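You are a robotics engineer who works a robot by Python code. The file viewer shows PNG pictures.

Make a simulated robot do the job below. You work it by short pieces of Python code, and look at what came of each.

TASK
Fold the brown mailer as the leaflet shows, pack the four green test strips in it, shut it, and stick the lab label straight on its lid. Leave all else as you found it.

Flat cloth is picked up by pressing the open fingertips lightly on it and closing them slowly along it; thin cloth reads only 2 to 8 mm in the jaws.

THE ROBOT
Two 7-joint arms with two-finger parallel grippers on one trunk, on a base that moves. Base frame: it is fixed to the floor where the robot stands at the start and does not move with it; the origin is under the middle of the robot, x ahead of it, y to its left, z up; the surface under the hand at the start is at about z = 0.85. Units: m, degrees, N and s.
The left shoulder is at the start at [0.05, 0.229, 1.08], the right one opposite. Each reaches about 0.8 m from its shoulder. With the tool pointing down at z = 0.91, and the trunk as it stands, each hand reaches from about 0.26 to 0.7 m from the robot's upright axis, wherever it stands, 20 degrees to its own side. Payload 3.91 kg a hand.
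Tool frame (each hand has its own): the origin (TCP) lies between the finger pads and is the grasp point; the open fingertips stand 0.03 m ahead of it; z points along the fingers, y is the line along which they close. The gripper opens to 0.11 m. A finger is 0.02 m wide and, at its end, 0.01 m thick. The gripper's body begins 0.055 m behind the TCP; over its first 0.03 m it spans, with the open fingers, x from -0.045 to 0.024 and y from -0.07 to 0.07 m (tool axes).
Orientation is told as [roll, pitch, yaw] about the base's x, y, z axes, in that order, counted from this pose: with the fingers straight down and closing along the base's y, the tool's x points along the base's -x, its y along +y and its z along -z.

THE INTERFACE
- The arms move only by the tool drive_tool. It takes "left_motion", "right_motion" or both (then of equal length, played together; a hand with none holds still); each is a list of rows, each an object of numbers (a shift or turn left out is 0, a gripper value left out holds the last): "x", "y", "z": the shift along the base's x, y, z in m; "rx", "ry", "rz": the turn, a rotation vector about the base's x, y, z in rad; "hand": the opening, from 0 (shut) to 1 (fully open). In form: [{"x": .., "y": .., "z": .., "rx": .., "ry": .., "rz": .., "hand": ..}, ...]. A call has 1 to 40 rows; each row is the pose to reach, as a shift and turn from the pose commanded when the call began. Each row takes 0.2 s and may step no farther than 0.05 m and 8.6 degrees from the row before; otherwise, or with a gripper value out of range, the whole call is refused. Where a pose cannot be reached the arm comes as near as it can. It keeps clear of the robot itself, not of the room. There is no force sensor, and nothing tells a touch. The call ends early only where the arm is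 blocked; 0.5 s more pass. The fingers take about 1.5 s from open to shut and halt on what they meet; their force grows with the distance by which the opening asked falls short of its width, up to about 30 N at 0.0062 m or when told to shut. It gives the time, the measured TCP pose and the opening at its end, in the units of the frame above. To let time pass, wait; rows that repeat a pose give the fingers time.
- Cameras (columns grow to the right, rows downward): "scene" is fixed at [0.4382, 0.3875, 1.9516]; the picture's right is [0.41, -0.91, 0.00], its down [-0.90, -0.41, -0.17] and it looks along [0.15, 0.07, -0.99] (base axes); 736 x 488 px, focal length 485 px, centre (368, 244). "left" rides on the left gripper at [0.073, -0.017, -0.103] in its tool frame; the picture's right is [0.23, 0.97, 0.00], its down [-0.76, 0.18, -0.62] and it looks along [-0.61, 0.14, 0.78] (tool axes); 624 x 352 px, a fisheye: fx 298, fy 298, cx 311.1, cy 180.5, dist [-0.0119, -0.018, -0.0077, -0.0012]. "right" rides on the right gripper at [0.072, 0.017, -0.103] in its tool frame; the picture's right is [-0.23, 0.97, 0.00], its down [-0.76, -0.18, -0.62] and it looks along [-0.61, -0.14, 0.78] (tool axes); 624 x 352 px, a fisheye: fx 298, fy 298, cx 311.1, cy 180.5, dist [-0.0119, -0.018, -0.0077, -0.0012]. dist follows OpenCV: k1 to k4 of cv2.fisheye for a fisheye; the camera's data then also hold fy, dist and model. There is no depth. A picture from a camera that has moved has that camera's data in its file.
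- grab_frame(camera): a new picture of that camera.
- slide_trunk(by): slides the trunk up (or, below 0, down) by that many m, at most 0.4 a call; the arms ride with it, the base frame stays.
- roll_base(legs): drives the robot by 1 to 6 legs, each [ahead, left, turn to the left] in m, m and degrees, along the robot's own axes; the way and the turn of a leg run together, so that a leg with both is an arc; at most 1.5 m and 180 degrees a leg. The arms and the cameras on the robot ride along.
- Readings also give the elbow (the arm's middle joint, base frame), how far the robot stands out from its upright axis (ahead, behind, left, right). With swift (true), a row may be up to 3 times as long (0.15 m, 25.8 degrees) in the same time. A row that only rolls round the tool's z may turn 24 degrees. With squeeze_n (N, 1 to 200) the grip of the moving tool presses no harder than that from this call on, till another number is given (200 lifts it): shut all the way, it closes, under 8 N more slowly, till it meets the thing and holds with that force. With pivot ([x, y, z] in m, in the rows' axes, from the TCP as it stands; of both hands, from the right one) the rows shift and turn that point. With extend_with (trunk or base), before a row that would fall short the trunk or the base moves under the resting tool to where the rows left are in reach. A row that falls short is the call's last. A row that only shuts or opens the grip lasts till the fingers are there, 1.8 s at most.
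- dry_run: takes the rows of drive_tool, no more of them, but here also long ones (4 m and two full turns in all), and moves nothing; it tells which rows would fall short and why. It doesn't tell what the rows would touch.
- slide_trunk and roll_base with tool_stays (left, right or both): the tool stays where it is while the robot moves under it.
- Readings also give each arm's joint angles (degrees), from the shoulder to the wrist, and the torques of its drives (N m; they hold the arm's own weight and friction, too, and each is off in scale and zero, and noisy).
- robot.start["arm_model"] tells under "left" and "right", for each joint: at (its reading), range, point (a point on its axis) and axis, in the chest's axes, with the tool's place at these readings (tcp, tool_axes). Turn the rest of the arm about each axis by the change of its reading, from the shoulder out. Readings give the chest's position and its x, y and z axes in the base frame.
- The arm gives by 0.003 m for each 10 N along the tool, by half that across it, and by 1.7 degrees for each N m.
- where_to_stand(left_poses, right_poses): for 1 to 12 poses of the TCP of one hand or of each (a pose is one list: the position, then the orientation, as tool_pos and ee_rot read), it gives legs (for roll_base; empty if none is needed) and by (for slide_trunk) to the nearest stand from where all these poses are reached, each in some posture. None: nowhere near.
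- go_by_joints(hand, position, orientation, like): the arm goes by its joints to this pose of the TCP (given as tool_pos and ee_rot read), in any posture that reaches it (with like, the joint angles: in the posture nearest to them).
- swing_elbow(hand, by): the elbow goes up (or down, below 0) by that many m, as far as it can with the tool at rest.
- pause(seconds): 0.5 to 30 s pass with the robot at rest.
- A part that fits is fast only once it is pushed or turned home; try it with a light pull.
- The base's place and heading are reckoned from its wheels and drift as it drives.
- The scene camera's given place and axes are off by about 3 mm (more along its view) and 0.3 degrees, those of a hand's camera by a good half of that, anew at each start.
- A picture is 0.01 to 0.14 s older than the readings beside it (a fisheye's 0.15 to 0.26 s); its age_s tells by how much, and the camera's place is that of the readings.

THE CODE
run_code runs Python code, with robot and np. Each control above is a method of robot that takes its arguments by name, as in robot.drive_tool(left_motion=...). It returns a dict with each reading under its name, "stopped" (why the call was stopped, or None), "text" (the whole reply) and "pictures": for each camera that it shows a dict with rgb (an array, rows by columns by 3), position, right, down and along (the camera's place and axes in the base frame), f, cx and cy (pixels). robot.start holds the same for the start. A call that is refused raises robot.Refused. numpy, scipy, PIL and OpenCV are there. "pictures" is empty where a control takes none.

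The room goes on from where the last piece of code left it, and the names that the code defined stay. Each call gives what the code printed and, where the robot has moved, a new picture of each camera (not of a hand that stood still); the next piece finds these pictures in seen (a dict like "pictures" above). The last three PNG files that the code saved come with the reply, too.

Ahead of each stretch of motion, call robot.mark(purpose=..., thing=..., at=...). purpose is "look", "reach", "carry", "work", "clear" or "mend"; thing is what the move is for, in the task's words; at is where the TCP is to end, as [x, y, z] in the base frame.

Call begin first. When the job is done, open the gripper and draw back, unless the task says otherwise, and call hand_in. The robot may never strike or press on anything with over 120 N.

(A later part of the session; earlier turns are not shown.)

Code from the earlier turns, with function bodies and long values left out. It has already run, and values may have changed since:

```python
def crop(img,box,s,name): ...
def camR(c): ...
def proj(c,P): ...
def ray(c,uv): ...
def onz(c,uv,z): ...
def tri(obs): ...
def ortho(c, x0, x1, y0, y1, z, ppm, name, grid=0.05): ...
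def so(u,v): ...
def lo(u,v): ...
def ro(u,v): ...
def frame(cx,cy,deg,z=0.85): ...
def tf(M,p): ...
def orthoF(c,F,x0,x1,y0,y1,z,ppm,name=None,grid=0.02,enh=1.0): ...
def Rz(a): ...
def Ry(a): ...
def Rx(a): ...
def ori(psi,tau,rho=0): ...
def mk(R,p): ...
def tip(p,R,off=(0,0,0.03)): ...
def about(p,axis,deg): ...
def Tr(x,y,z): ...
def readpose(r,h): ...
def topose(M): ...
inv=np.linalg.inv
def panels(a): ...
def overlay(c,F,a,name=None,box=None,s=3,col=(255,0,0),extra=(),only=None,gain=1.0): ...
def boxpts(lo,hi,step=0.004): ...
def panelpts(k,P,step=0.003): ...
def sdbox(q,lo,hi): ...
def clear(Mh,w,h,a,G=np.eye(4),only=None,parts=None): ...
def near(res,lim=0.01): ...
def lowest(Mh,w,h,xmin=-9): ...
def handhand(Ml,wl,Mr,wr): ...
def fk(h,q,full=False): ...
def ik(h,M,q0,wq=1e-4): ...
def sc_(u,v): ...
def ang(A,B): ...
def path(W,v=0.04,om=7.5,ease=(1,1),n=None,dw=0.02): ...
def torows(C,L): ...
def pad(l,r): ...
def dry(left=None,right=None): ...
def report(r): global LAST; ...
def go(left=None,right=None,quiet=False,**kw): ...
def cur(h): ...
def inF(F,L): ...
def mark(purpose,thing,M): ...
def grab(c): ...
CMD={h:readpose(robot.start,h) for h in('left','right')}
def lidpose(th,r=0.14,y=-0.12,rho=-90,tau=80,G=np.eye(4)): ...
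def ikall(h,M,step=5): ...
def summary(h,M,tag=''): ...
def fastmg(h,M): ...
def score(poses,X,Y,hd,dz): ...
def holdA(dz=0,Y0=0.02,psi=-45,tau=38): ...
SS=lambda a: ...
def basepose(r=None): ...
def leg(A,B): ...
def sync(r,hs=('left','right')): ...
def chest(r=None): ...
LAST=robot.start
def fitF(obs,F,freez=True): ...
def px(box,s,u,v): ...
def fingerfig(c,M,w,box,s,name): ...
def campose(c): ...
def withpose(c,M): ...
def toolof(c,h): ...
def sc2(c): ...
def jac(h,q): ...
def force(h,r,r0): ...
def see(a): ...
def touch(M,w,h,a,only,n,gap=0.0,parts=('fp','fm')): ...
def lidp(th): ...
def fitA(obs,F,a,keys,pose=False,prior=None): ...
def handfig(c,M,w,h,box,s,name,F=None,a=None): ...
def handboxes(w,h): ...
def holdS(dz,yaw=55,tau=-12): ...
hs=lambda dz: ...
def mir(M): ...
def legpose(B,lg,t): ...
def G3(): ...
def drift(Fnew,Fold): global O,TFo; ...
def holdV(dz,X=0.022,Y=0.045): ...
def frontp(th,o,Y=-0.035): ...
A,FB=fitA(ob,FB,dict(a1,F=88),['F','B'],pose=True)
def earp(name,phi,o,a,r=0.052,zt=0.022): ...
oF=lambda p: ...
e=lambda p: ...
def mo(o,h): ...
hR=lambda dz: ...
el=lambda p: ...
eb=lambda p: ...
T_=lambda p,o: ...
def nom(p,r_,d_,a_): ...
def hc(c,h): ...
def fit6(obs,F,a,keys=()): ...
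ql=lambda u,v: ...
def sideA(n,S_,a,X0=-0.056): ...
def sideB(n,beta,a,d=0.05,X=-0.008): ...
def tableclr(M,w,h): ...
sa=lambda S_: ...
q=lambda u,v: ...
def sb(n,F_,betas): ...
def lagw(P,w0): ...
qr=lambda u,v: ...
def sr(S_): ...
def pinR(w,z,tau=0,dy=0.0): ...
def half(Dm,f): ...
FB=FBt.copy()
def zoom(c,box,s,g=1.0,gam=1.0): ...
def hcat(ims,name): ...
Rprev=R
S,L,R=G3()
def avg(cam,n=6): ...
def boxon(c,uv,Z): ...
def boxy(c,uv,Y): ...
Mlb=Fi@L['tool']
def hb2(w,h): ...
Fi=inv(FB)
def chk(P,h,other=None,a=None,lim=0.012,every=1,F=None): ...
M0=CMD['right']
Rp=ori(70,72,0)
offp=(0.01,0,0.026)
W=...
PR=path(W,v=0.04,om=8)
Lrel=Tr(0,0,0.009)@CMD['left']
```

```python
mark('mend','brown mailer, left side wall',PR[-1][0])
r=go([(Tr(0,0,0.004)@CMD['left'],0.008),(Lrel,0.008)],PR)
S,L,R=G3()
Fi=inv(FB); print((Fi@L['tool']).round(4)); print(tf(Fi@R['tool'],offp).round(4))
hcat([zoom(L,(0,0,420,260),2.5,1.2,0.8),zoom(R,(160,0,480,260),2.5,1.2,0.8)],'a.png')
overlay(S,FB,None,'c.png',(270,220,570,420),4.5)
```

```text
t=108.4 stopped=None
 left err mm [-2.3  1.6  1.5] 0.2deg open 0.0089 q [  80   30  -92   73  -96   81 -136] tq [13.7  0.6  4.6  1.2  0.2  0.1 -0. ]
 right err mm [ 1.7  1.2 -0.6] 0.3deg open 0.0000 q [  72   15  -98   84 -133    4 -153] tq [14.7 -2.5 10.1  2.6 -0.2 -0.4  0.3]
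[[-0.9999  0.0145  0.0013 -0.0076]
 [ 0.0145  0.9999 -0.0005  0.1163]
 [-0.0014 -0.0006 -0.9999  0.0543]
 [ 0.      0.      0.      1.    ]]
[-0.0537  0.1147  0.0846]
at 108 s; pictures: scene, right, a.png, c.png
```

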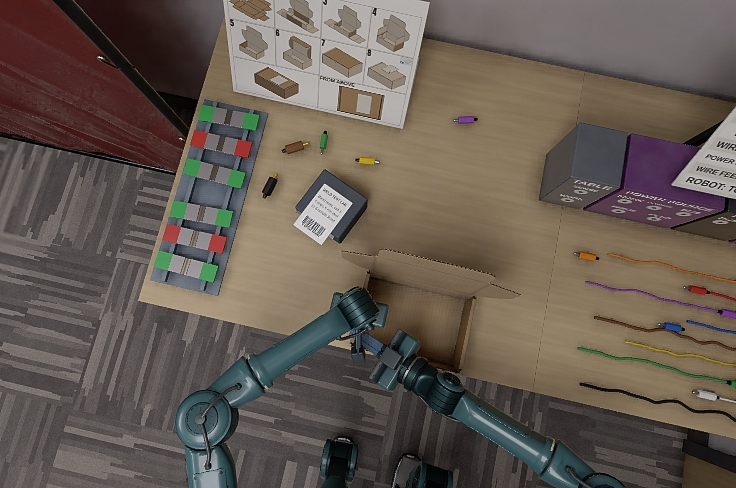

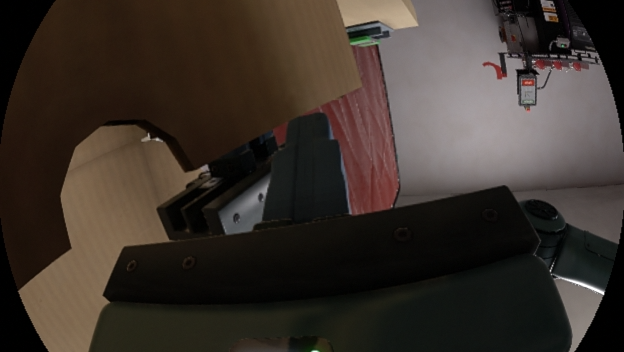

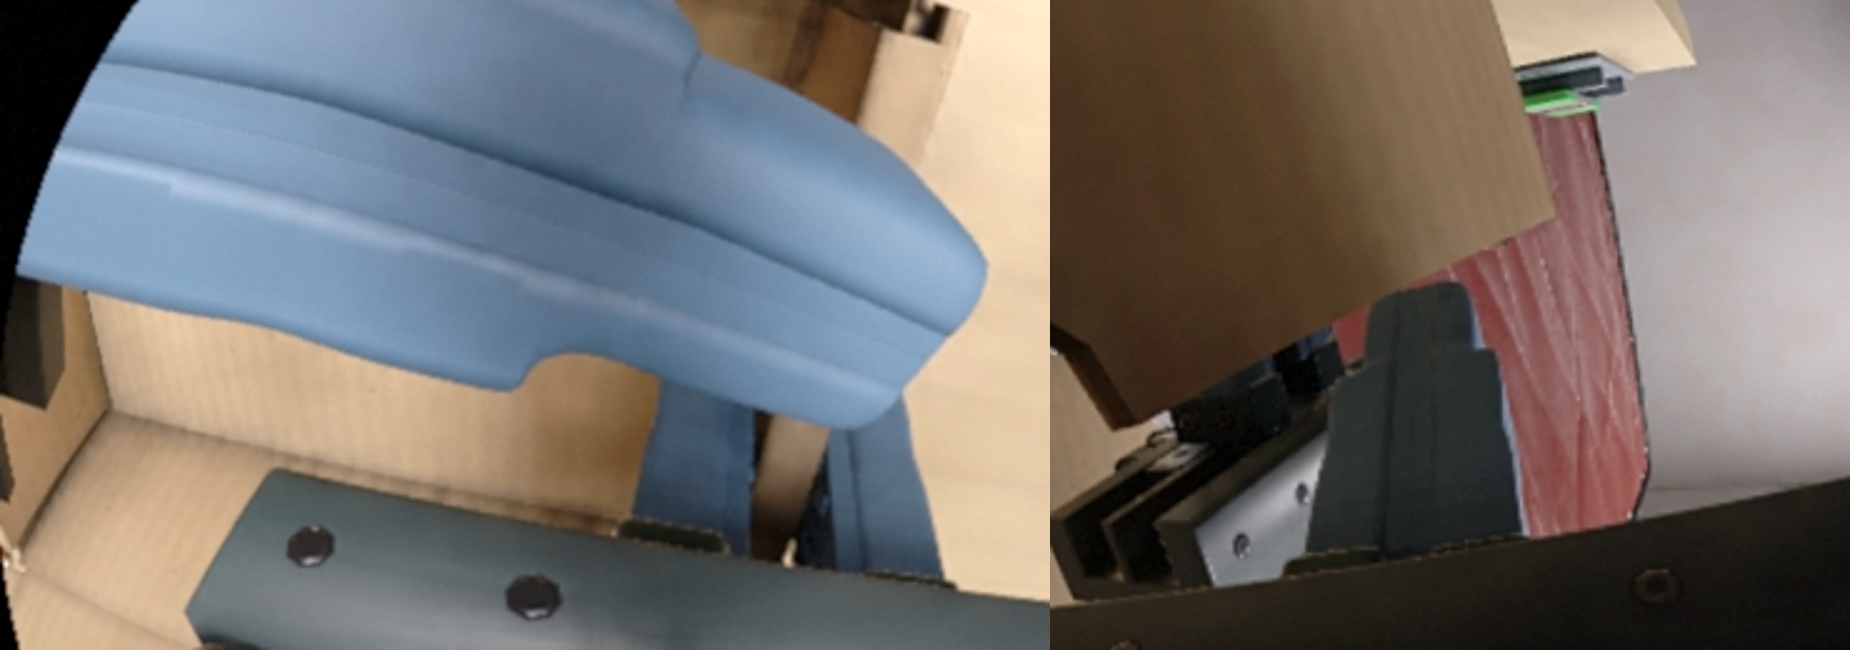

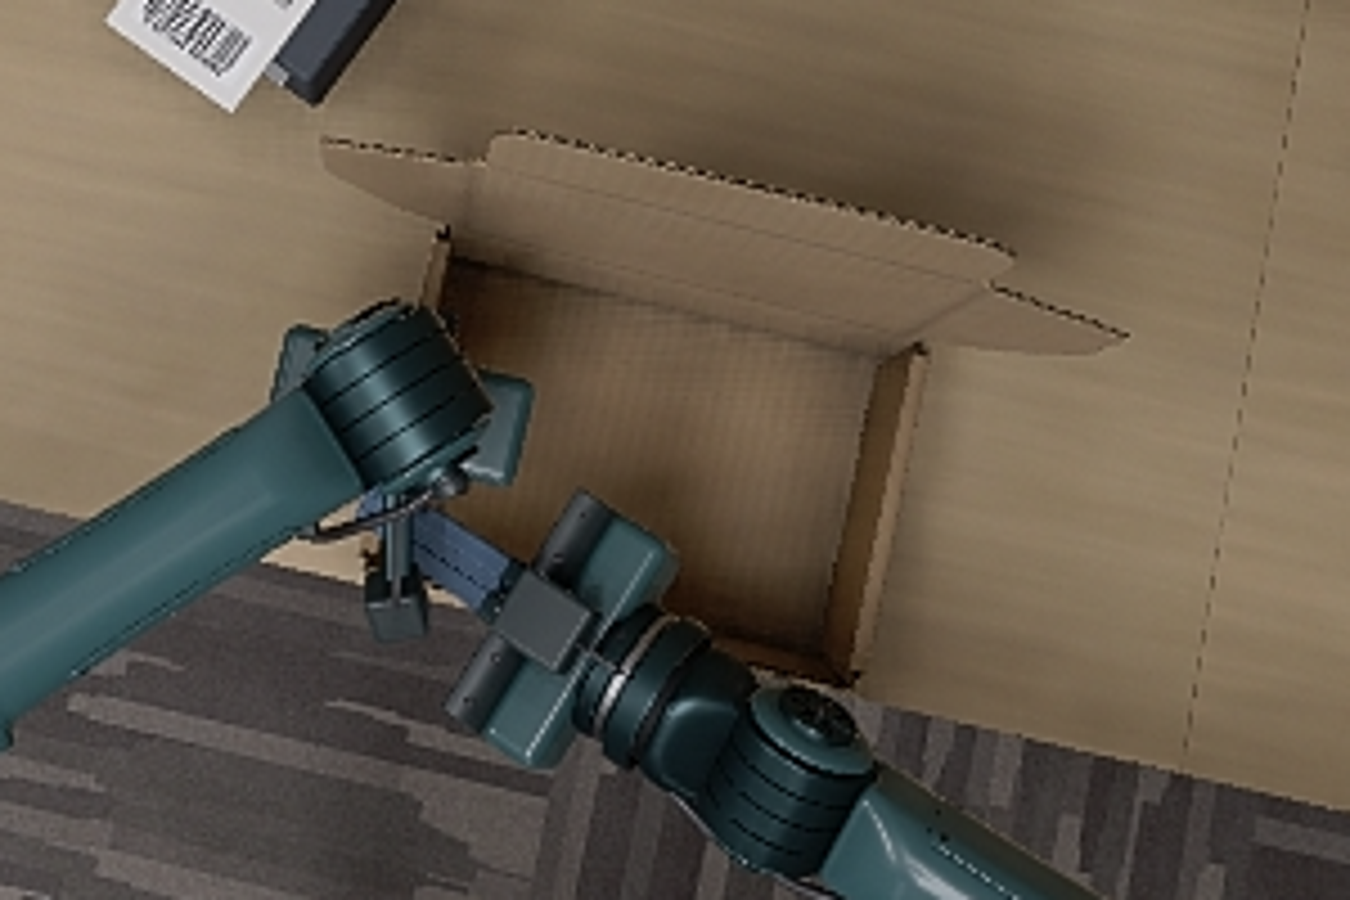

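```python
def boxedges(M,lo,hi):
    c=np.array([[x,y,z] for x in(lo[0],hi[0]) for y in(lo[1],hi[1]) for z in(lo[2],hi[2])]); W=tf(M,c)
    return [(W[i],W[j]) for i in range(8) for j in range(i+1,8) if bin(i^j).count('1')==1]
B=handboxes(0,'right'); ex=[]
for k in('fp','fm'): ex+=boxedges(R['tool'],*B[k])
overlay(L,FB,A,'a.png',(180,0,440,230),4.5,extra=ex,only=['outL','topL','inL'],gain=1.1)
overlay(R,FB,A,'b.png',(200,50,420,230),4.5,extra=ex,only=['outL','topL','inL','front'],gain=2.0)
```

```text
at 108 s; pictures: a.png, b.png
```

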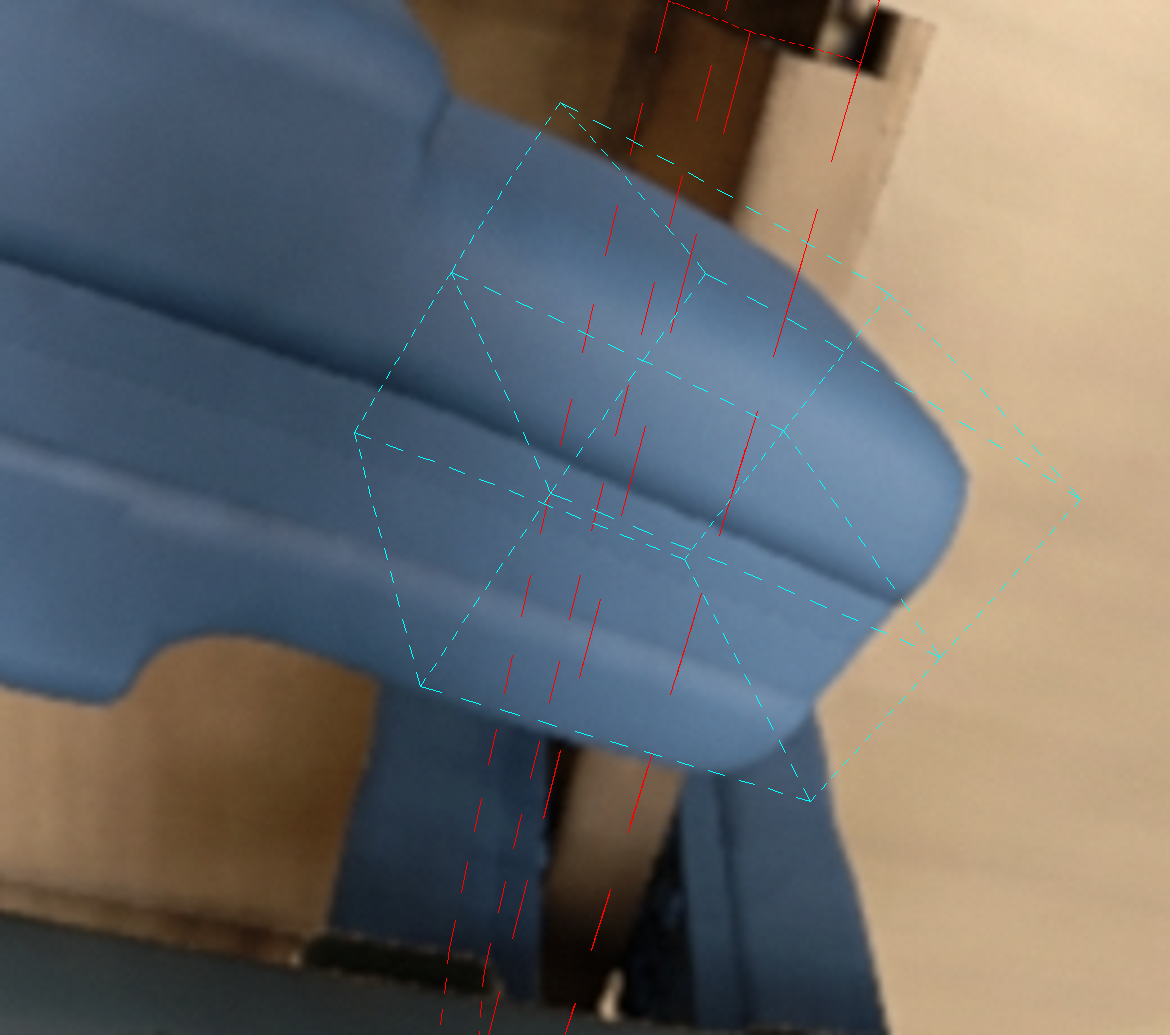

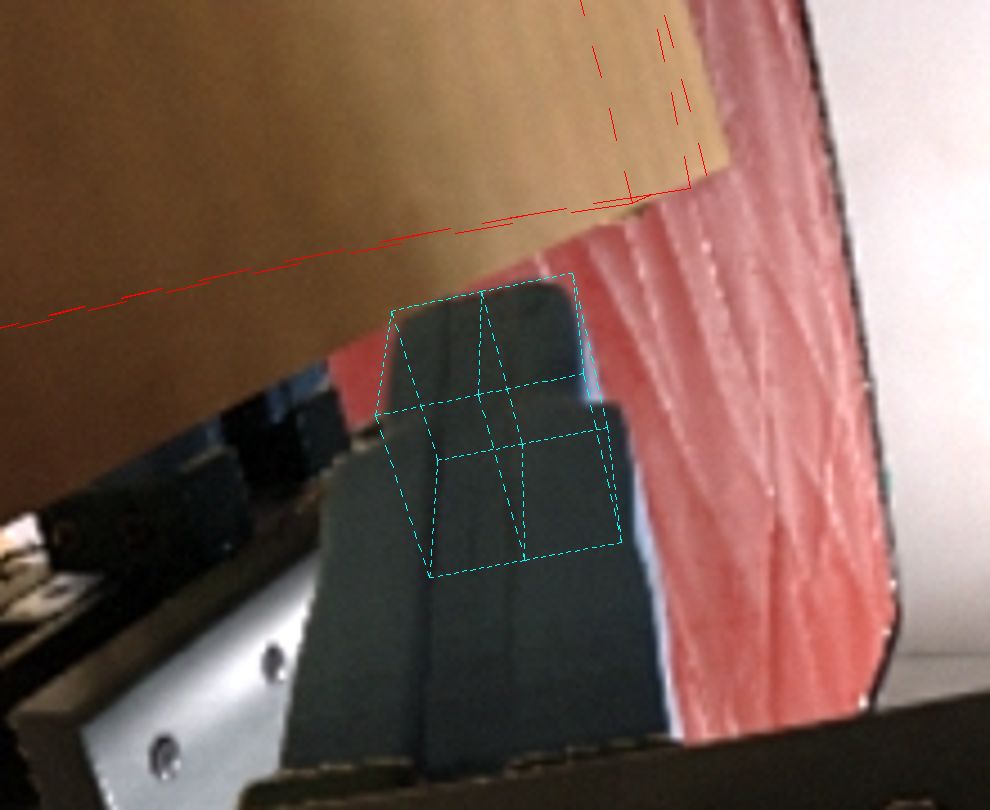

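```python
r0=LAST
M0=CMD['right'].copy(); dy=FB[:3,1]*0.001
P=[(Tr(*(dy+[0,0,-z]))@M0,0.0) for z in (0.006,0.011,0.015)]
mark('mend','brown mailer, left side wall',P[-1][0])
r=go(None,P)
Lp=L; S,L,R=G3()
print(tf(Fi@R['tool'],offp).round(4))
try: print(force('right',r,r0))
except Exception as ex: print(ex)
hcat([zoom(Lp,(260,0,420,230),4.5,1.2,0.8),zoom(L,(260,0,420,230),4.5,1.2,0.8)],'a.png')
```

```text
t=109.1 stopped=None
 left err mm [-2.3  1.6  1.5] 0.2deg open 0.0089 q [  80   30  -92   72  -96   81 -136] tq [13.8 -0.2  4.7  1.4  0.3  0.3  0. ]
 right err mm [0.9 2.2 7.7] 1.0deg open 0.0000 q [  70   14  -98   83 -134    3 -154] tq [ 8.7 -1.2  2.2 -0.5 -0.1  1.   0.4]
[-0.0531  0.1158  0.0774]
[  1.4863   3.1871 -15.4189]
at 109 s; pictures: scene, right, a.png
```

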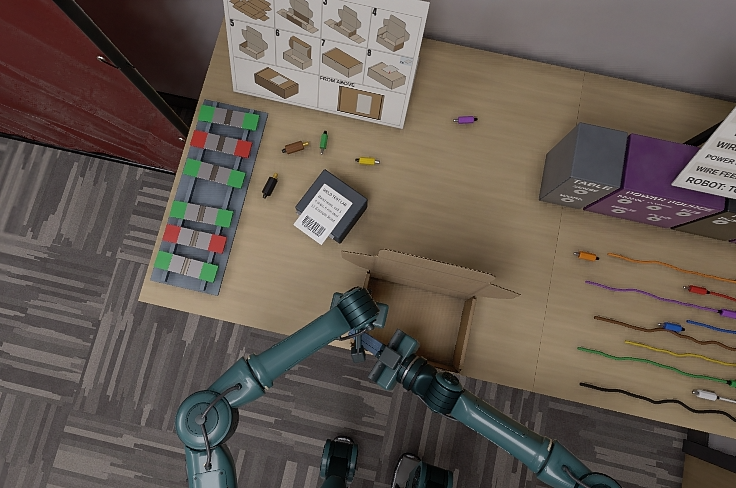

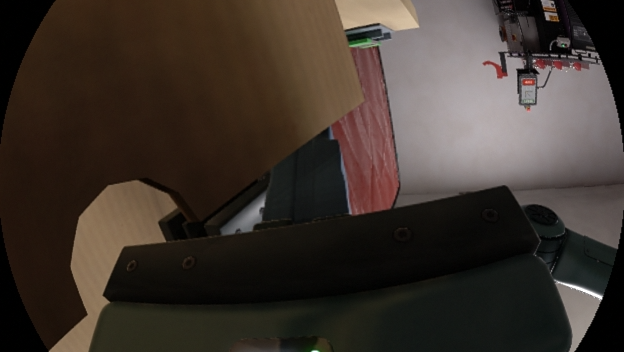

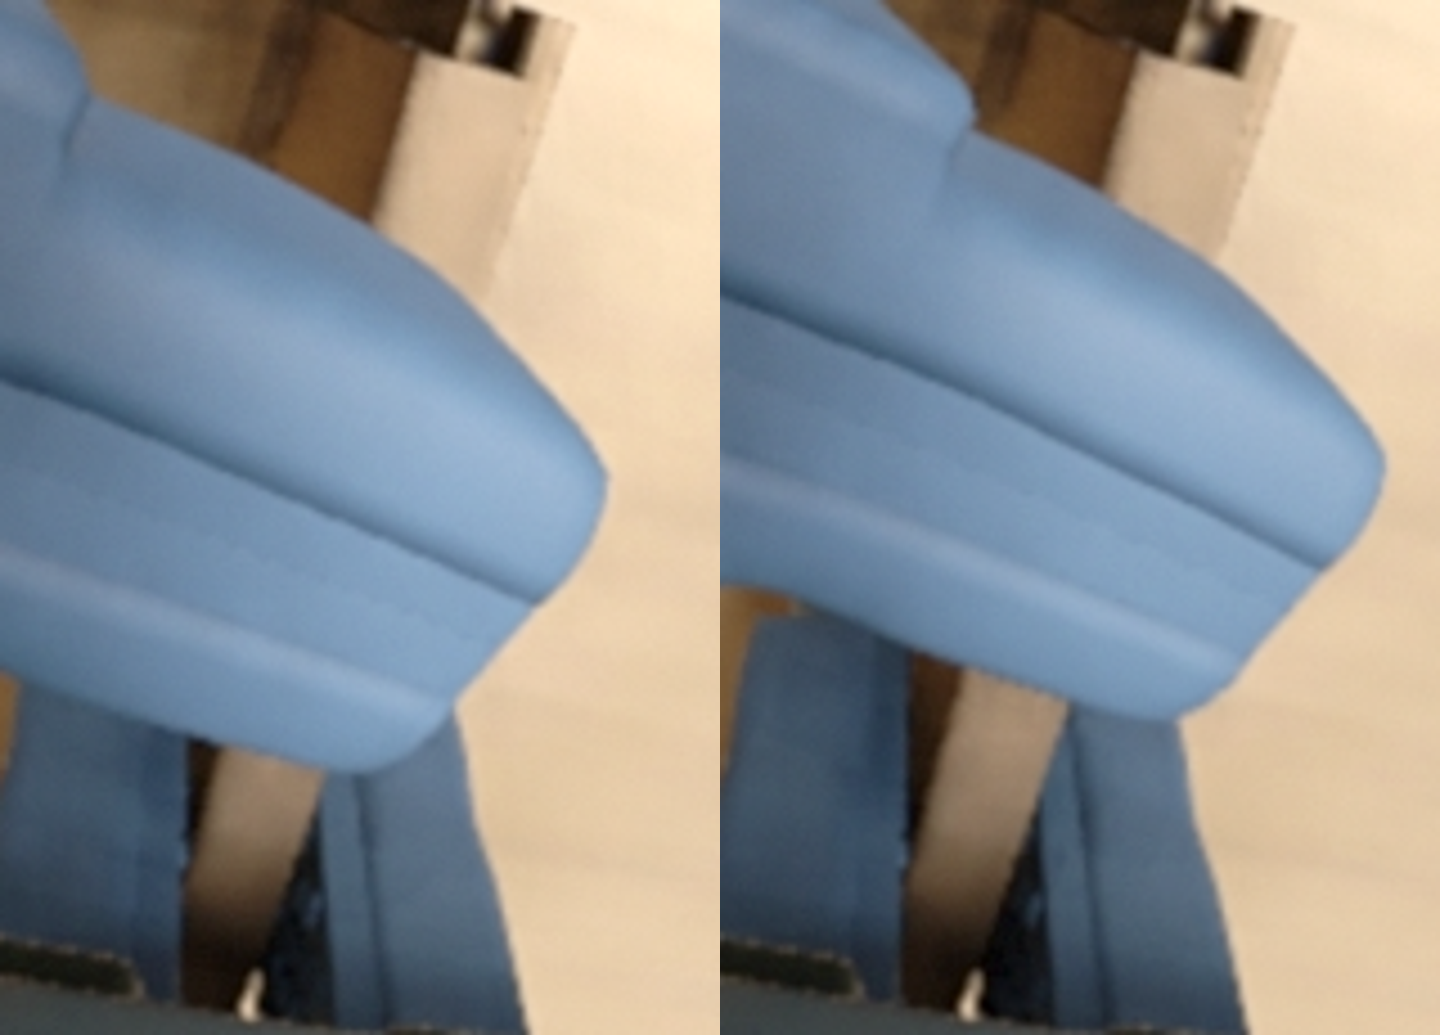

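```python
ex=[]
for k in('fp','fm'): ex+=boxedges(R['tool'],*B[k])
overlay(L,FB,A,'a.png',(180,0,440,230),4.5,extra=ex,only=['outL','topL','inL'],gain=1.1)
print((Fi@L['tool']).round(4)); print((Fi@R['tool']).round(4)); print(L.get('age_s'),R.get('age_s'))
print(tf(Fi,np.array(L['position'])),tf(Fi,np.array(Lp['position'])))
```

```text
[[-0.9999  0.0144  0.0014 -0.0076]
 [ 0.0144  0.9999 -0.0002  0.1164]
 [-0.0014 -0.0003 -0.9999  0.0543]
 [ 0.      0.      0.      1.    ]]
[[-0.0919 -0.9413  0.325  -0.0607]
 [-0.2809  0.3377  0.8983  0.0952]
 [-0.9554 -0.0088 -0.2956  0.0946]
 [ 0.      0.      0.      1.    ]]
0.239 0.22
[-0.0781  0.1014  0.154 ] [-0.0781  0.1014  0.1539]
at 109 s; pictures: a.png
```

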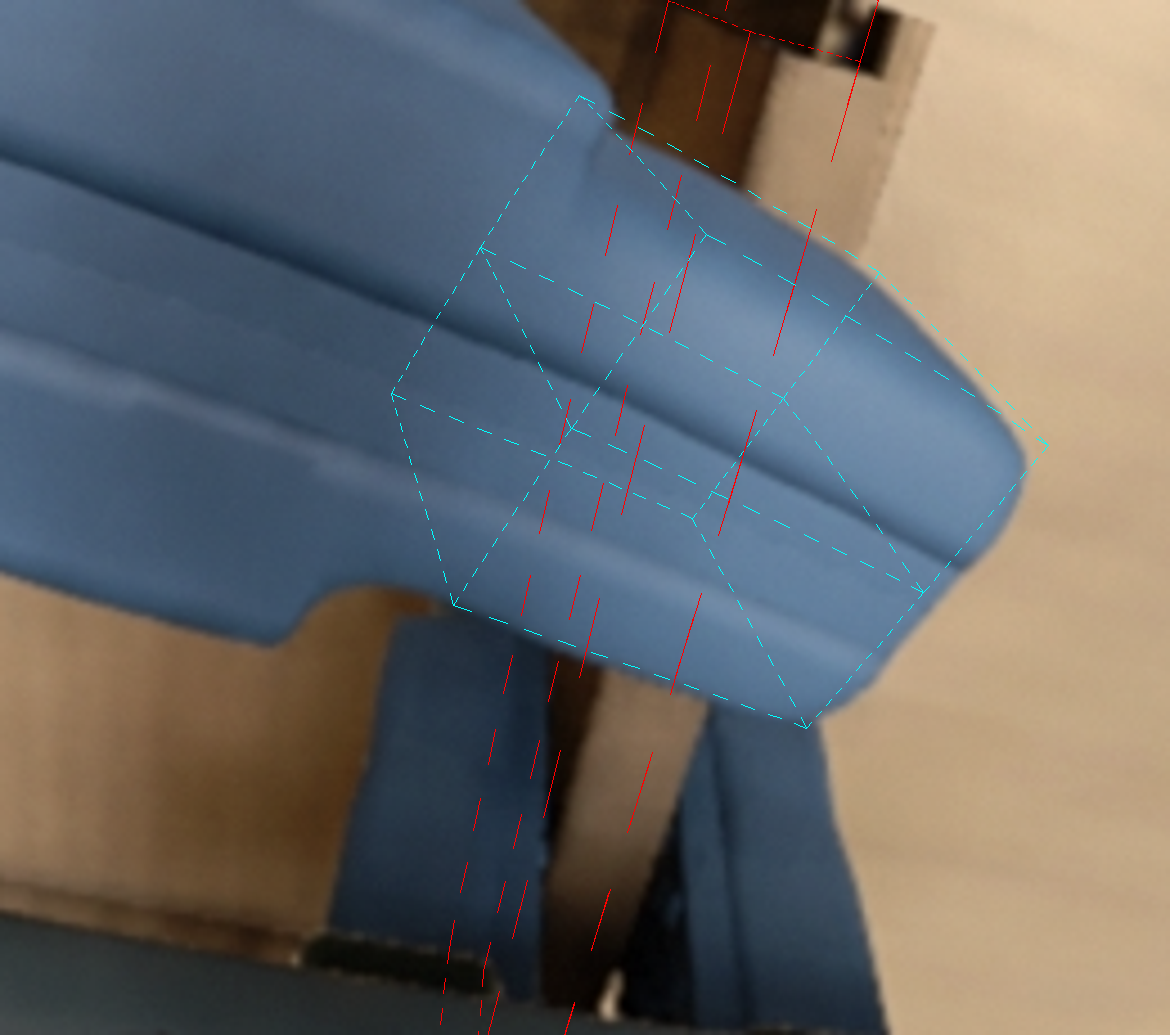

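```python
M0=CMD['right'].copy(); ey=FB[:3,1]; Ml=CMD['left'].copy()
def sh(M,dx=0,dy=0,dz=0): return Tr(*(FB[:3,:3]@np.array([dx,dy,dz])))@M
P=[(sh(M0,0,-0.001,0.009),0.0),(sh(M0,0,-0.005,0.011),0.0),(sh(M0,0,-0.005,0.004),0.0),(sh(M0,0,-0.005,-0.002),0.0),(sh(M0,0,-0.005,-0.006),0.0)]
Ml2=sh(Ml,0,0,0.0015)
PL=[(Ml2,0.008),(Ml2,0.008),(Ml2,0.012),(Ml2,0.012),(Ml2,0.012)]
mark('mend','brown mailer, left side wall',P[-1][0])
r=go(PL,P)
Lp=L; S,L,R=G3()
print(tf(Fi@R['tool'],offp).round(4),force('right',r,r0))
ex=[]
for k in('fp','fm'): ex+=boxedges(R['tool'],*B[k])
hcat([zoom(Lp,(260,0,420,230),4.5,1.2,0.8),overlay(L,FB,None,None,(260,0,420,230),4.5,extra=ex,gain=1.3)],'a.png')
```

```text
t=111.0 stopped=None
 left err mm [-1.8  1.5  0.4] 0.3deg open 0.0121 q [  80   30  -92   72  -96   81 -136] tq [17.   0.   5.9  1.2 -0.1  0.1  0. ]
 right err mm [-1.4  2.4 14.5] 2.3deg open 0.0000 q [  70   15  -98   83 -135    1 -154] tq [ 5.4  1.6 -3.7 -3.7  0.   2.3  0.4]
[-0.0562  0.1121  0.0783] [  3.9115   2.6721 -25.9306]
at 111 s; pictures: scene, right, left, a.png
```

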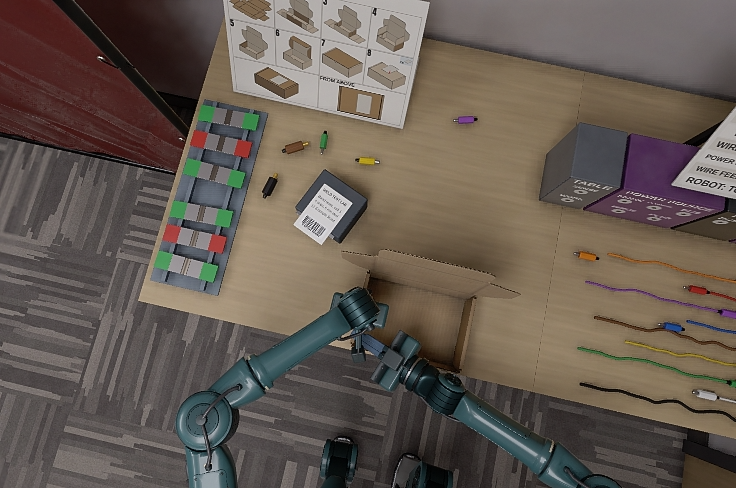

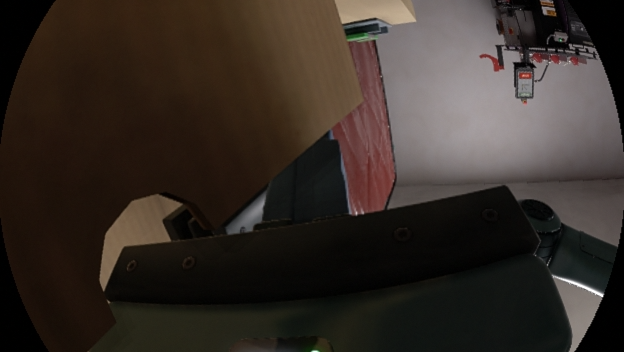

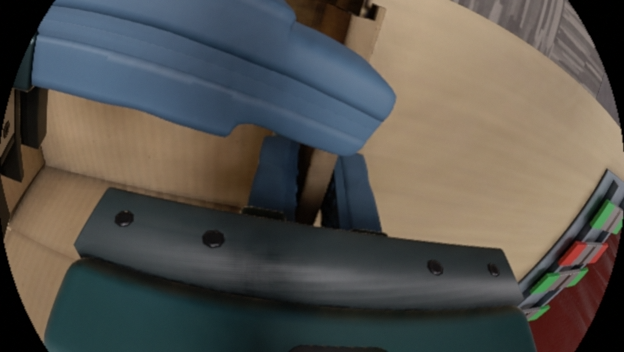

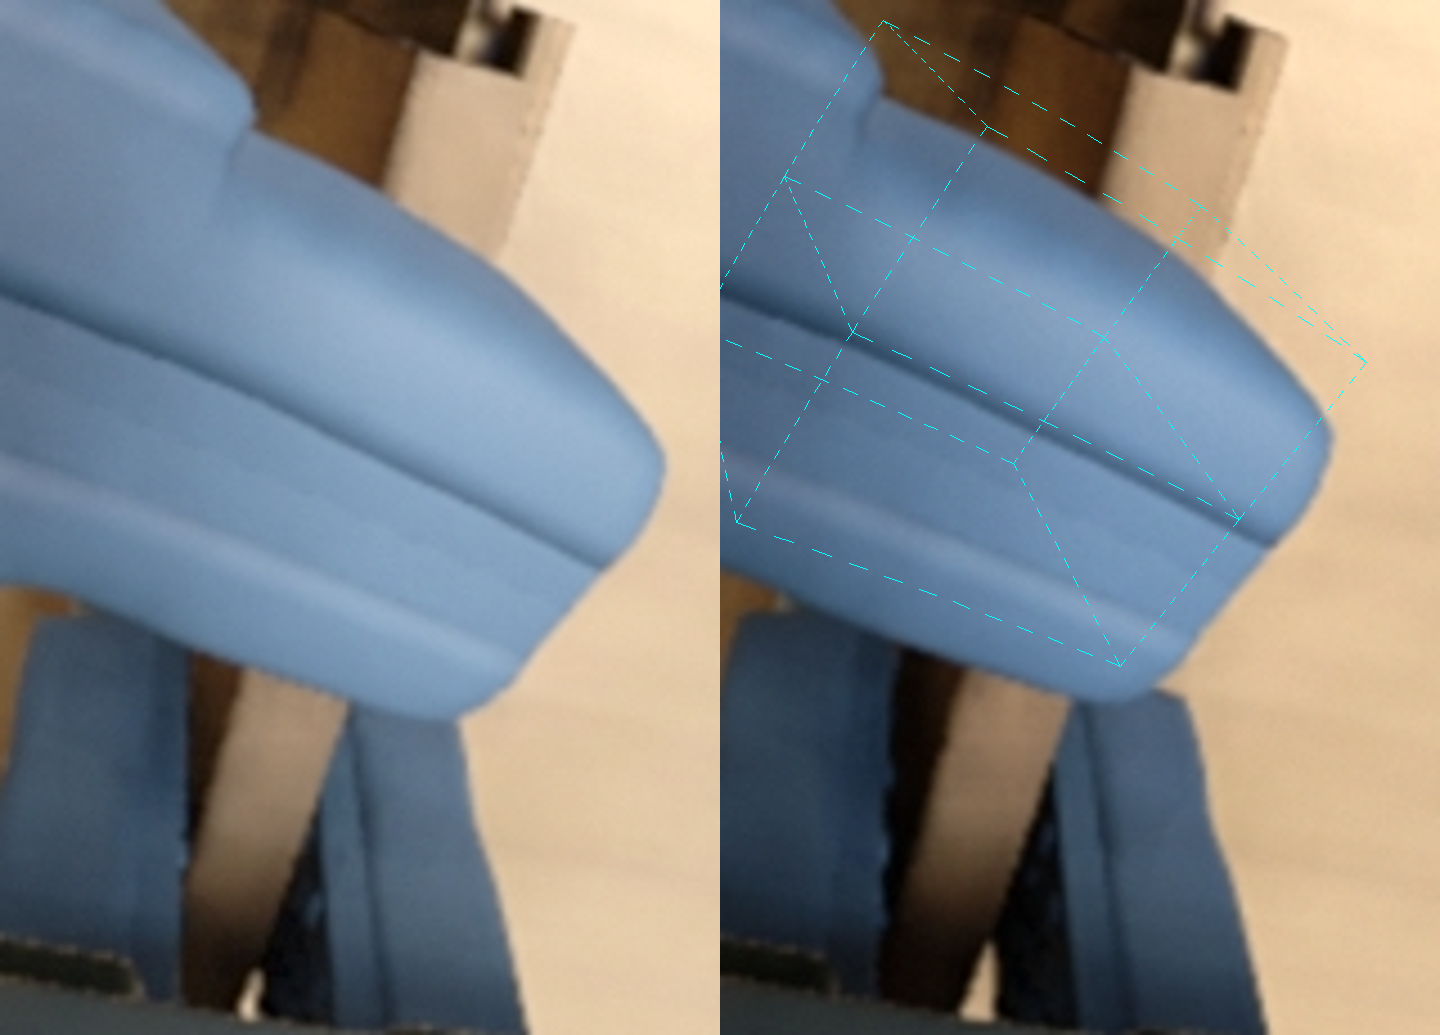

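```python
mark('mend','brown mailer, left side wall',CMD['left'])
r=go([(CMD['left'],0.019)],None)
Lp=L; S,L,R=G3()
hcat([zoom(Lp,(260,0,420,230),4.5,1.3,0.7),zoom(L,(260,0,420,230),4.5,1.3,0.7)],'a.png')
```

```text
t=111.7 stopped=None
 left err mm [-0.3  0.2  0.4] 0.1deg open 0.0193 q [  80   29  -92   72  -96   81 -137] tq [16.4  0.9  5.7  1.6 -0.1  0.   0.1]
 right err mm [-1.3  2.4 14.5] 2.3deg open 0.0000 q [  70   15  -98   83 -135    1 -154] tq [ 5.4  1.4 -3.6 -3.5 -0.   2.3  0.4]
at 112 s; pictures: scene, left, a.png
```

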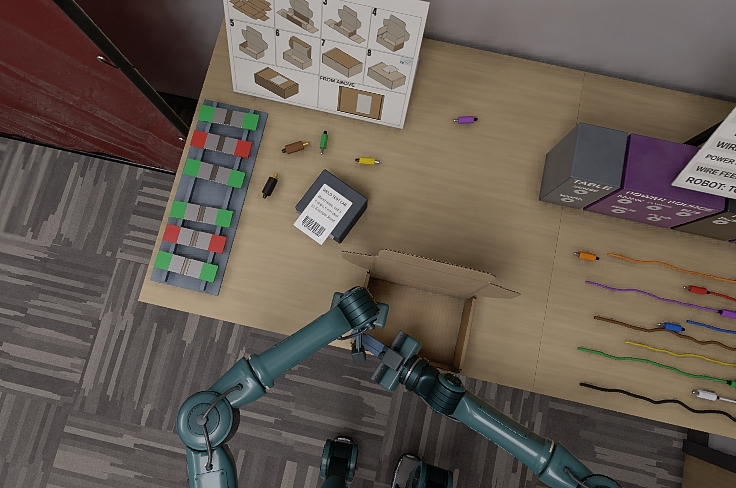

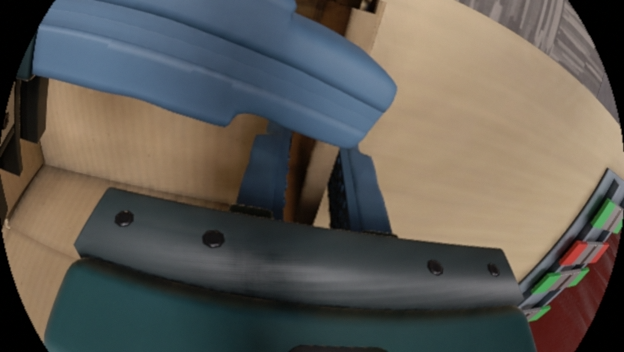

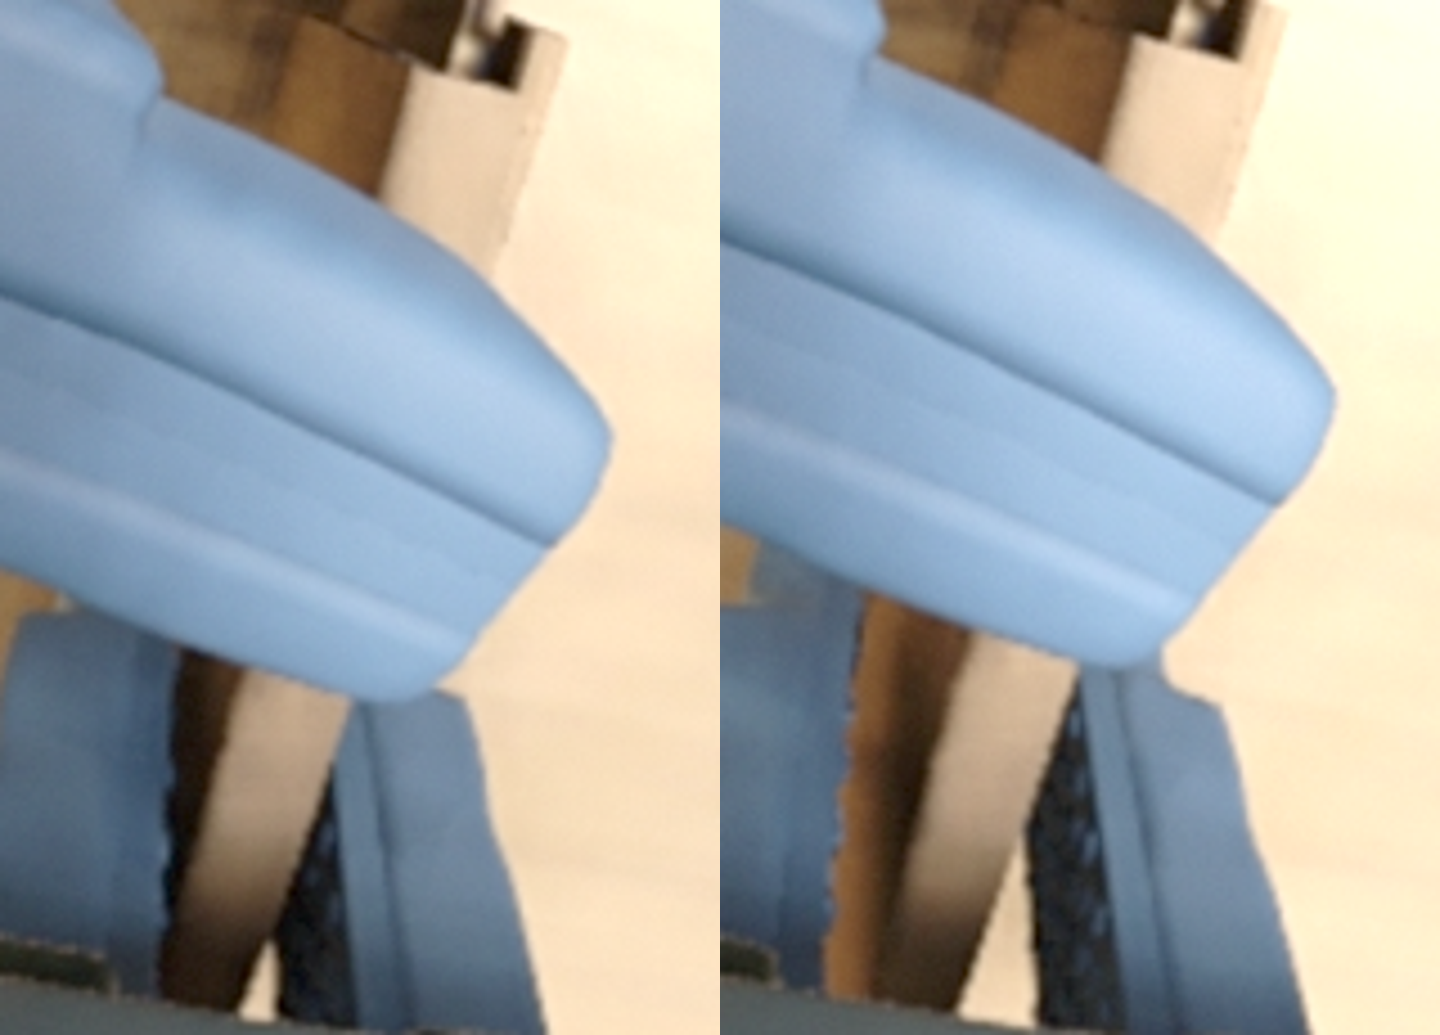

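```python
M0=CMD['right'].copy()
P=[(sh(M0,0,0,0.010),0.0),(sh(M0,0,-0.002,0.020),0.0),(sh(M0,-0.008,-0.022,0.026),0.0),(sh(M0,-0.014,-0.042,0.030),0.0)]
chk(P[1:],'right',other=[(L['tool'],0.019)])
mark('clear','brown mailer, left side wall',P[-1][0])
r=go(None,P)
Lp=L; S,L,R=G3()
hcat([zoom(Lp,(260,0,420,230),4.5,1.3,0.7),zoom(L,(260,0,420,230),4.5,1.3,0.7)],'a.png')
```

```text
0 tip [-0.054  0.114  0.093] w 0.000 {'fm/topL': 6.8, 'fm/inL': 6.8, 'fp/topL': 6.8, 'fp/inL': 6.8, 'fp/outL': 7.3, 'fm/outL': 9.1, 'fp/eFL': 9.5, 'fm/eFL': 9.8} mg 27 hh (0.0134, 'body/fm')
 1 tip [-0.062  0.094  0.099] w 0.000 {} mg 26 hh (0.0197, 'body/fm')
 2 tip [-0.068  0.074  0.103] w 0.000 {} mg 28 hh (0.0254, 'body/fm')
t=113.0 stopped=None
 left err mm [0.2 0.9 0.9] 0.2deg open 0.0192 q [  80   29  -92   72  -96   81 -137] tq [16.1  0.6  5.6  1.3 -0.1  0.2  0.1]
 right err mm [1.3 0.8 0.2] 0.2deg open 0.0000 q [  72   24  -98   94 -134    5 -153] tq [15.1 -3.1  9.4  2.1 -0.  -0.5  0.4]
at 113 s; pictures: scene, right, a.png
```

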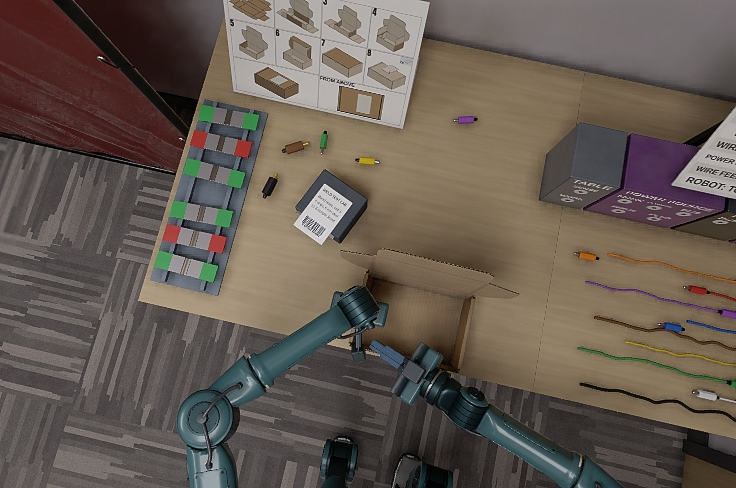

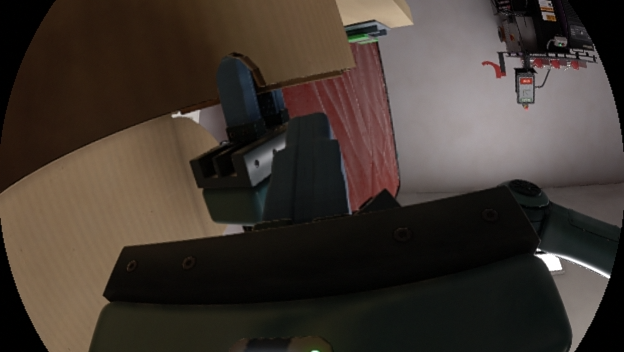

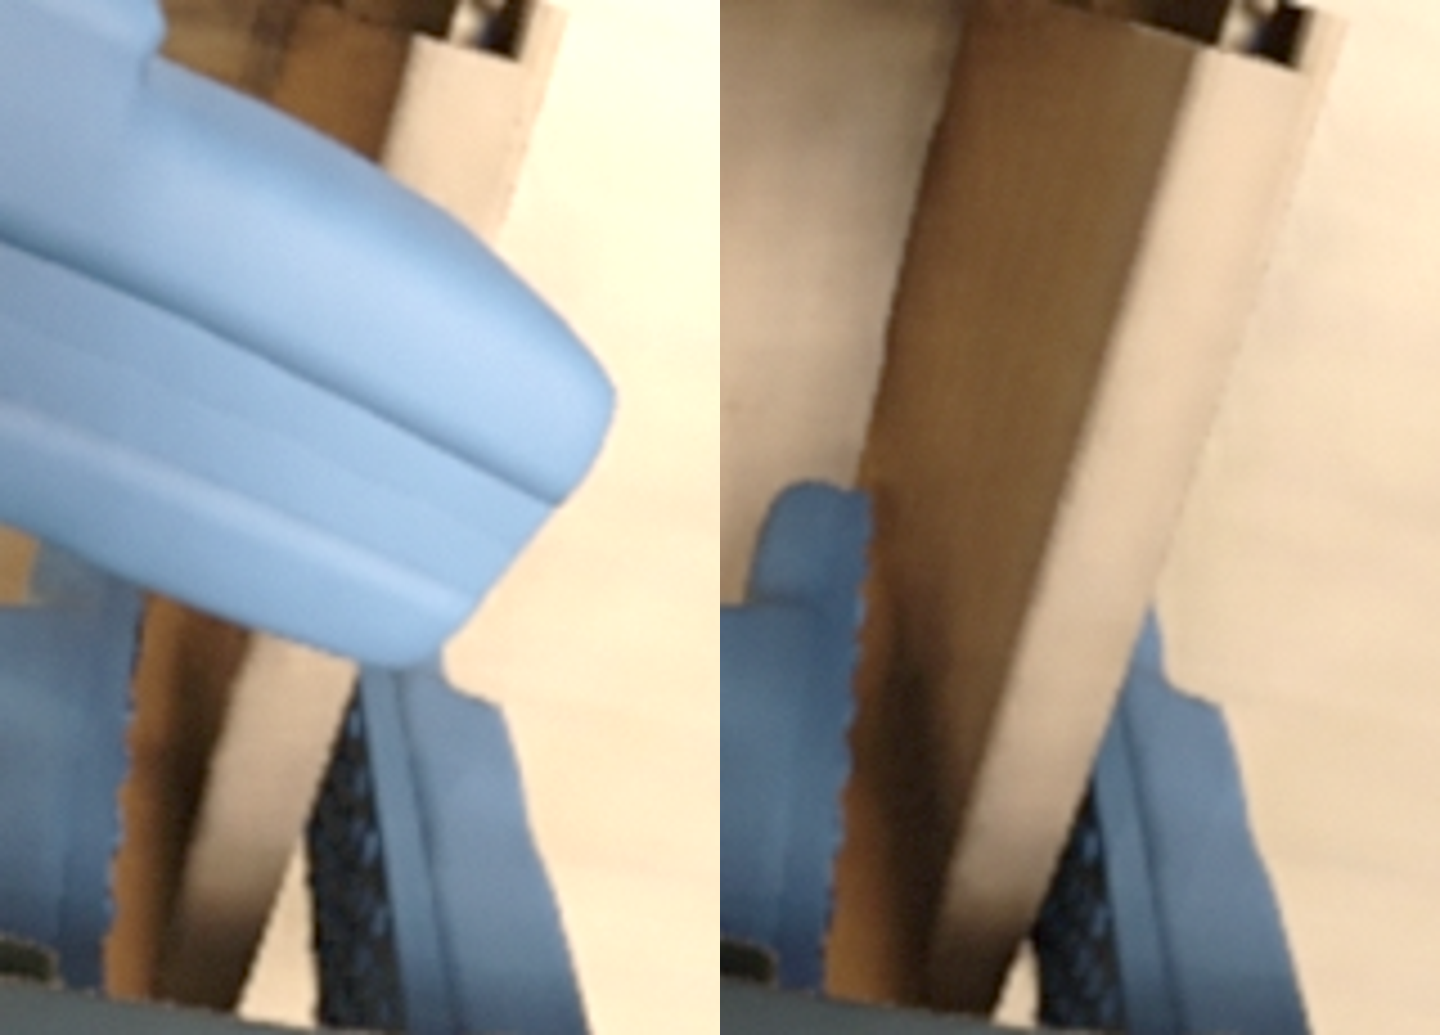

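```python
La=avg('left'); Ra=avg('right')
hcat([zoom(La,(340,0,410,50),12,1.2,0.7),zoom(Rprev,(232,0,302,60),12,1.2,0.7)],'a.png')
hcat([zoom(Ra,(200,30,370,130),9,2.0,0.6)],'b.png')
import glob,json
fs=sorted(glob.glob('pics/*.png')); print(fs[-75:])
```

```text
['pics/195_left.png', 'pics/195_right.png', 'pics/195_scene.png', 'pics/196_scene.png', 'pics/197_left.png', 'pics/198_right.png', 'pics/202_scene.png', 'pics/203_left.png', 'pics/204_right.png', 'pics/205_left.png', 'pics/205_right.png', 'pics/205_scene.png', 'pics/207_scene.png', 'pics/208_left.png', 'pics/209_right.png', 'pics/210_left.png', 'pics/210_right.png', 'pics/210_scene.png', 'pics/211_left.png', 'pics/212_left.png', 'pics/213_left.png', 'pics/214_left.png', 'pics/215_left.png', 'pics/216_left.png', 'pics/217_right.png', 'pics/218_right.png', 'pics/219_right.png', 'pics/220_right.png', 'pics/221_right.png', 'pics/222_right.png', 'pics/224_left.png', 'pics/224_right.png', 'pics/224_scene.png', 'pics/226_scene.png', 'pics/227_left.png', 'pics/228_right.png', 'pics/229_left.png', 'pics/229_right.png', 'pics/229_scene.png', 'pics/231_scene.png', 'pics/232_left.png', 'pics/233_right.png', 'pics/234_left.png', 'pics/234_right.png', 'pics/234_scene.png', 'pics/236_scene.png', 'pics/237_left.png', 'pics/238_right.png', 'pics/239_left.png', 'pics/239_right.png', 'pics/239_scene.png', 'pics/241_scene.png', 'pics/242_left.png', 'pics/243_right.png', 'pics/244_left.png', 'pics/244_right.png', 'pics/244_scene.png', 'pics/246_scene.png', 'pics/247_left.png', 'pics/248_right.png', 'pics/249_left.png', 'pics/249_right.png', 'pics/249_scene.png', 'pics/250_left.png', 'pics/251_left.png', 'pics/252_left.png', 'pics/253_left.png', 'pics/254_left.png', 'pics/255_left.png', 'pics/256_right.png', 'pics/257_right.png', 'pics/258_right.png',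 'pics/259_right.png', 'pics/260_right.png', 'pics/261_right.png']
at 113 s; pictures: a.png, b.png
```

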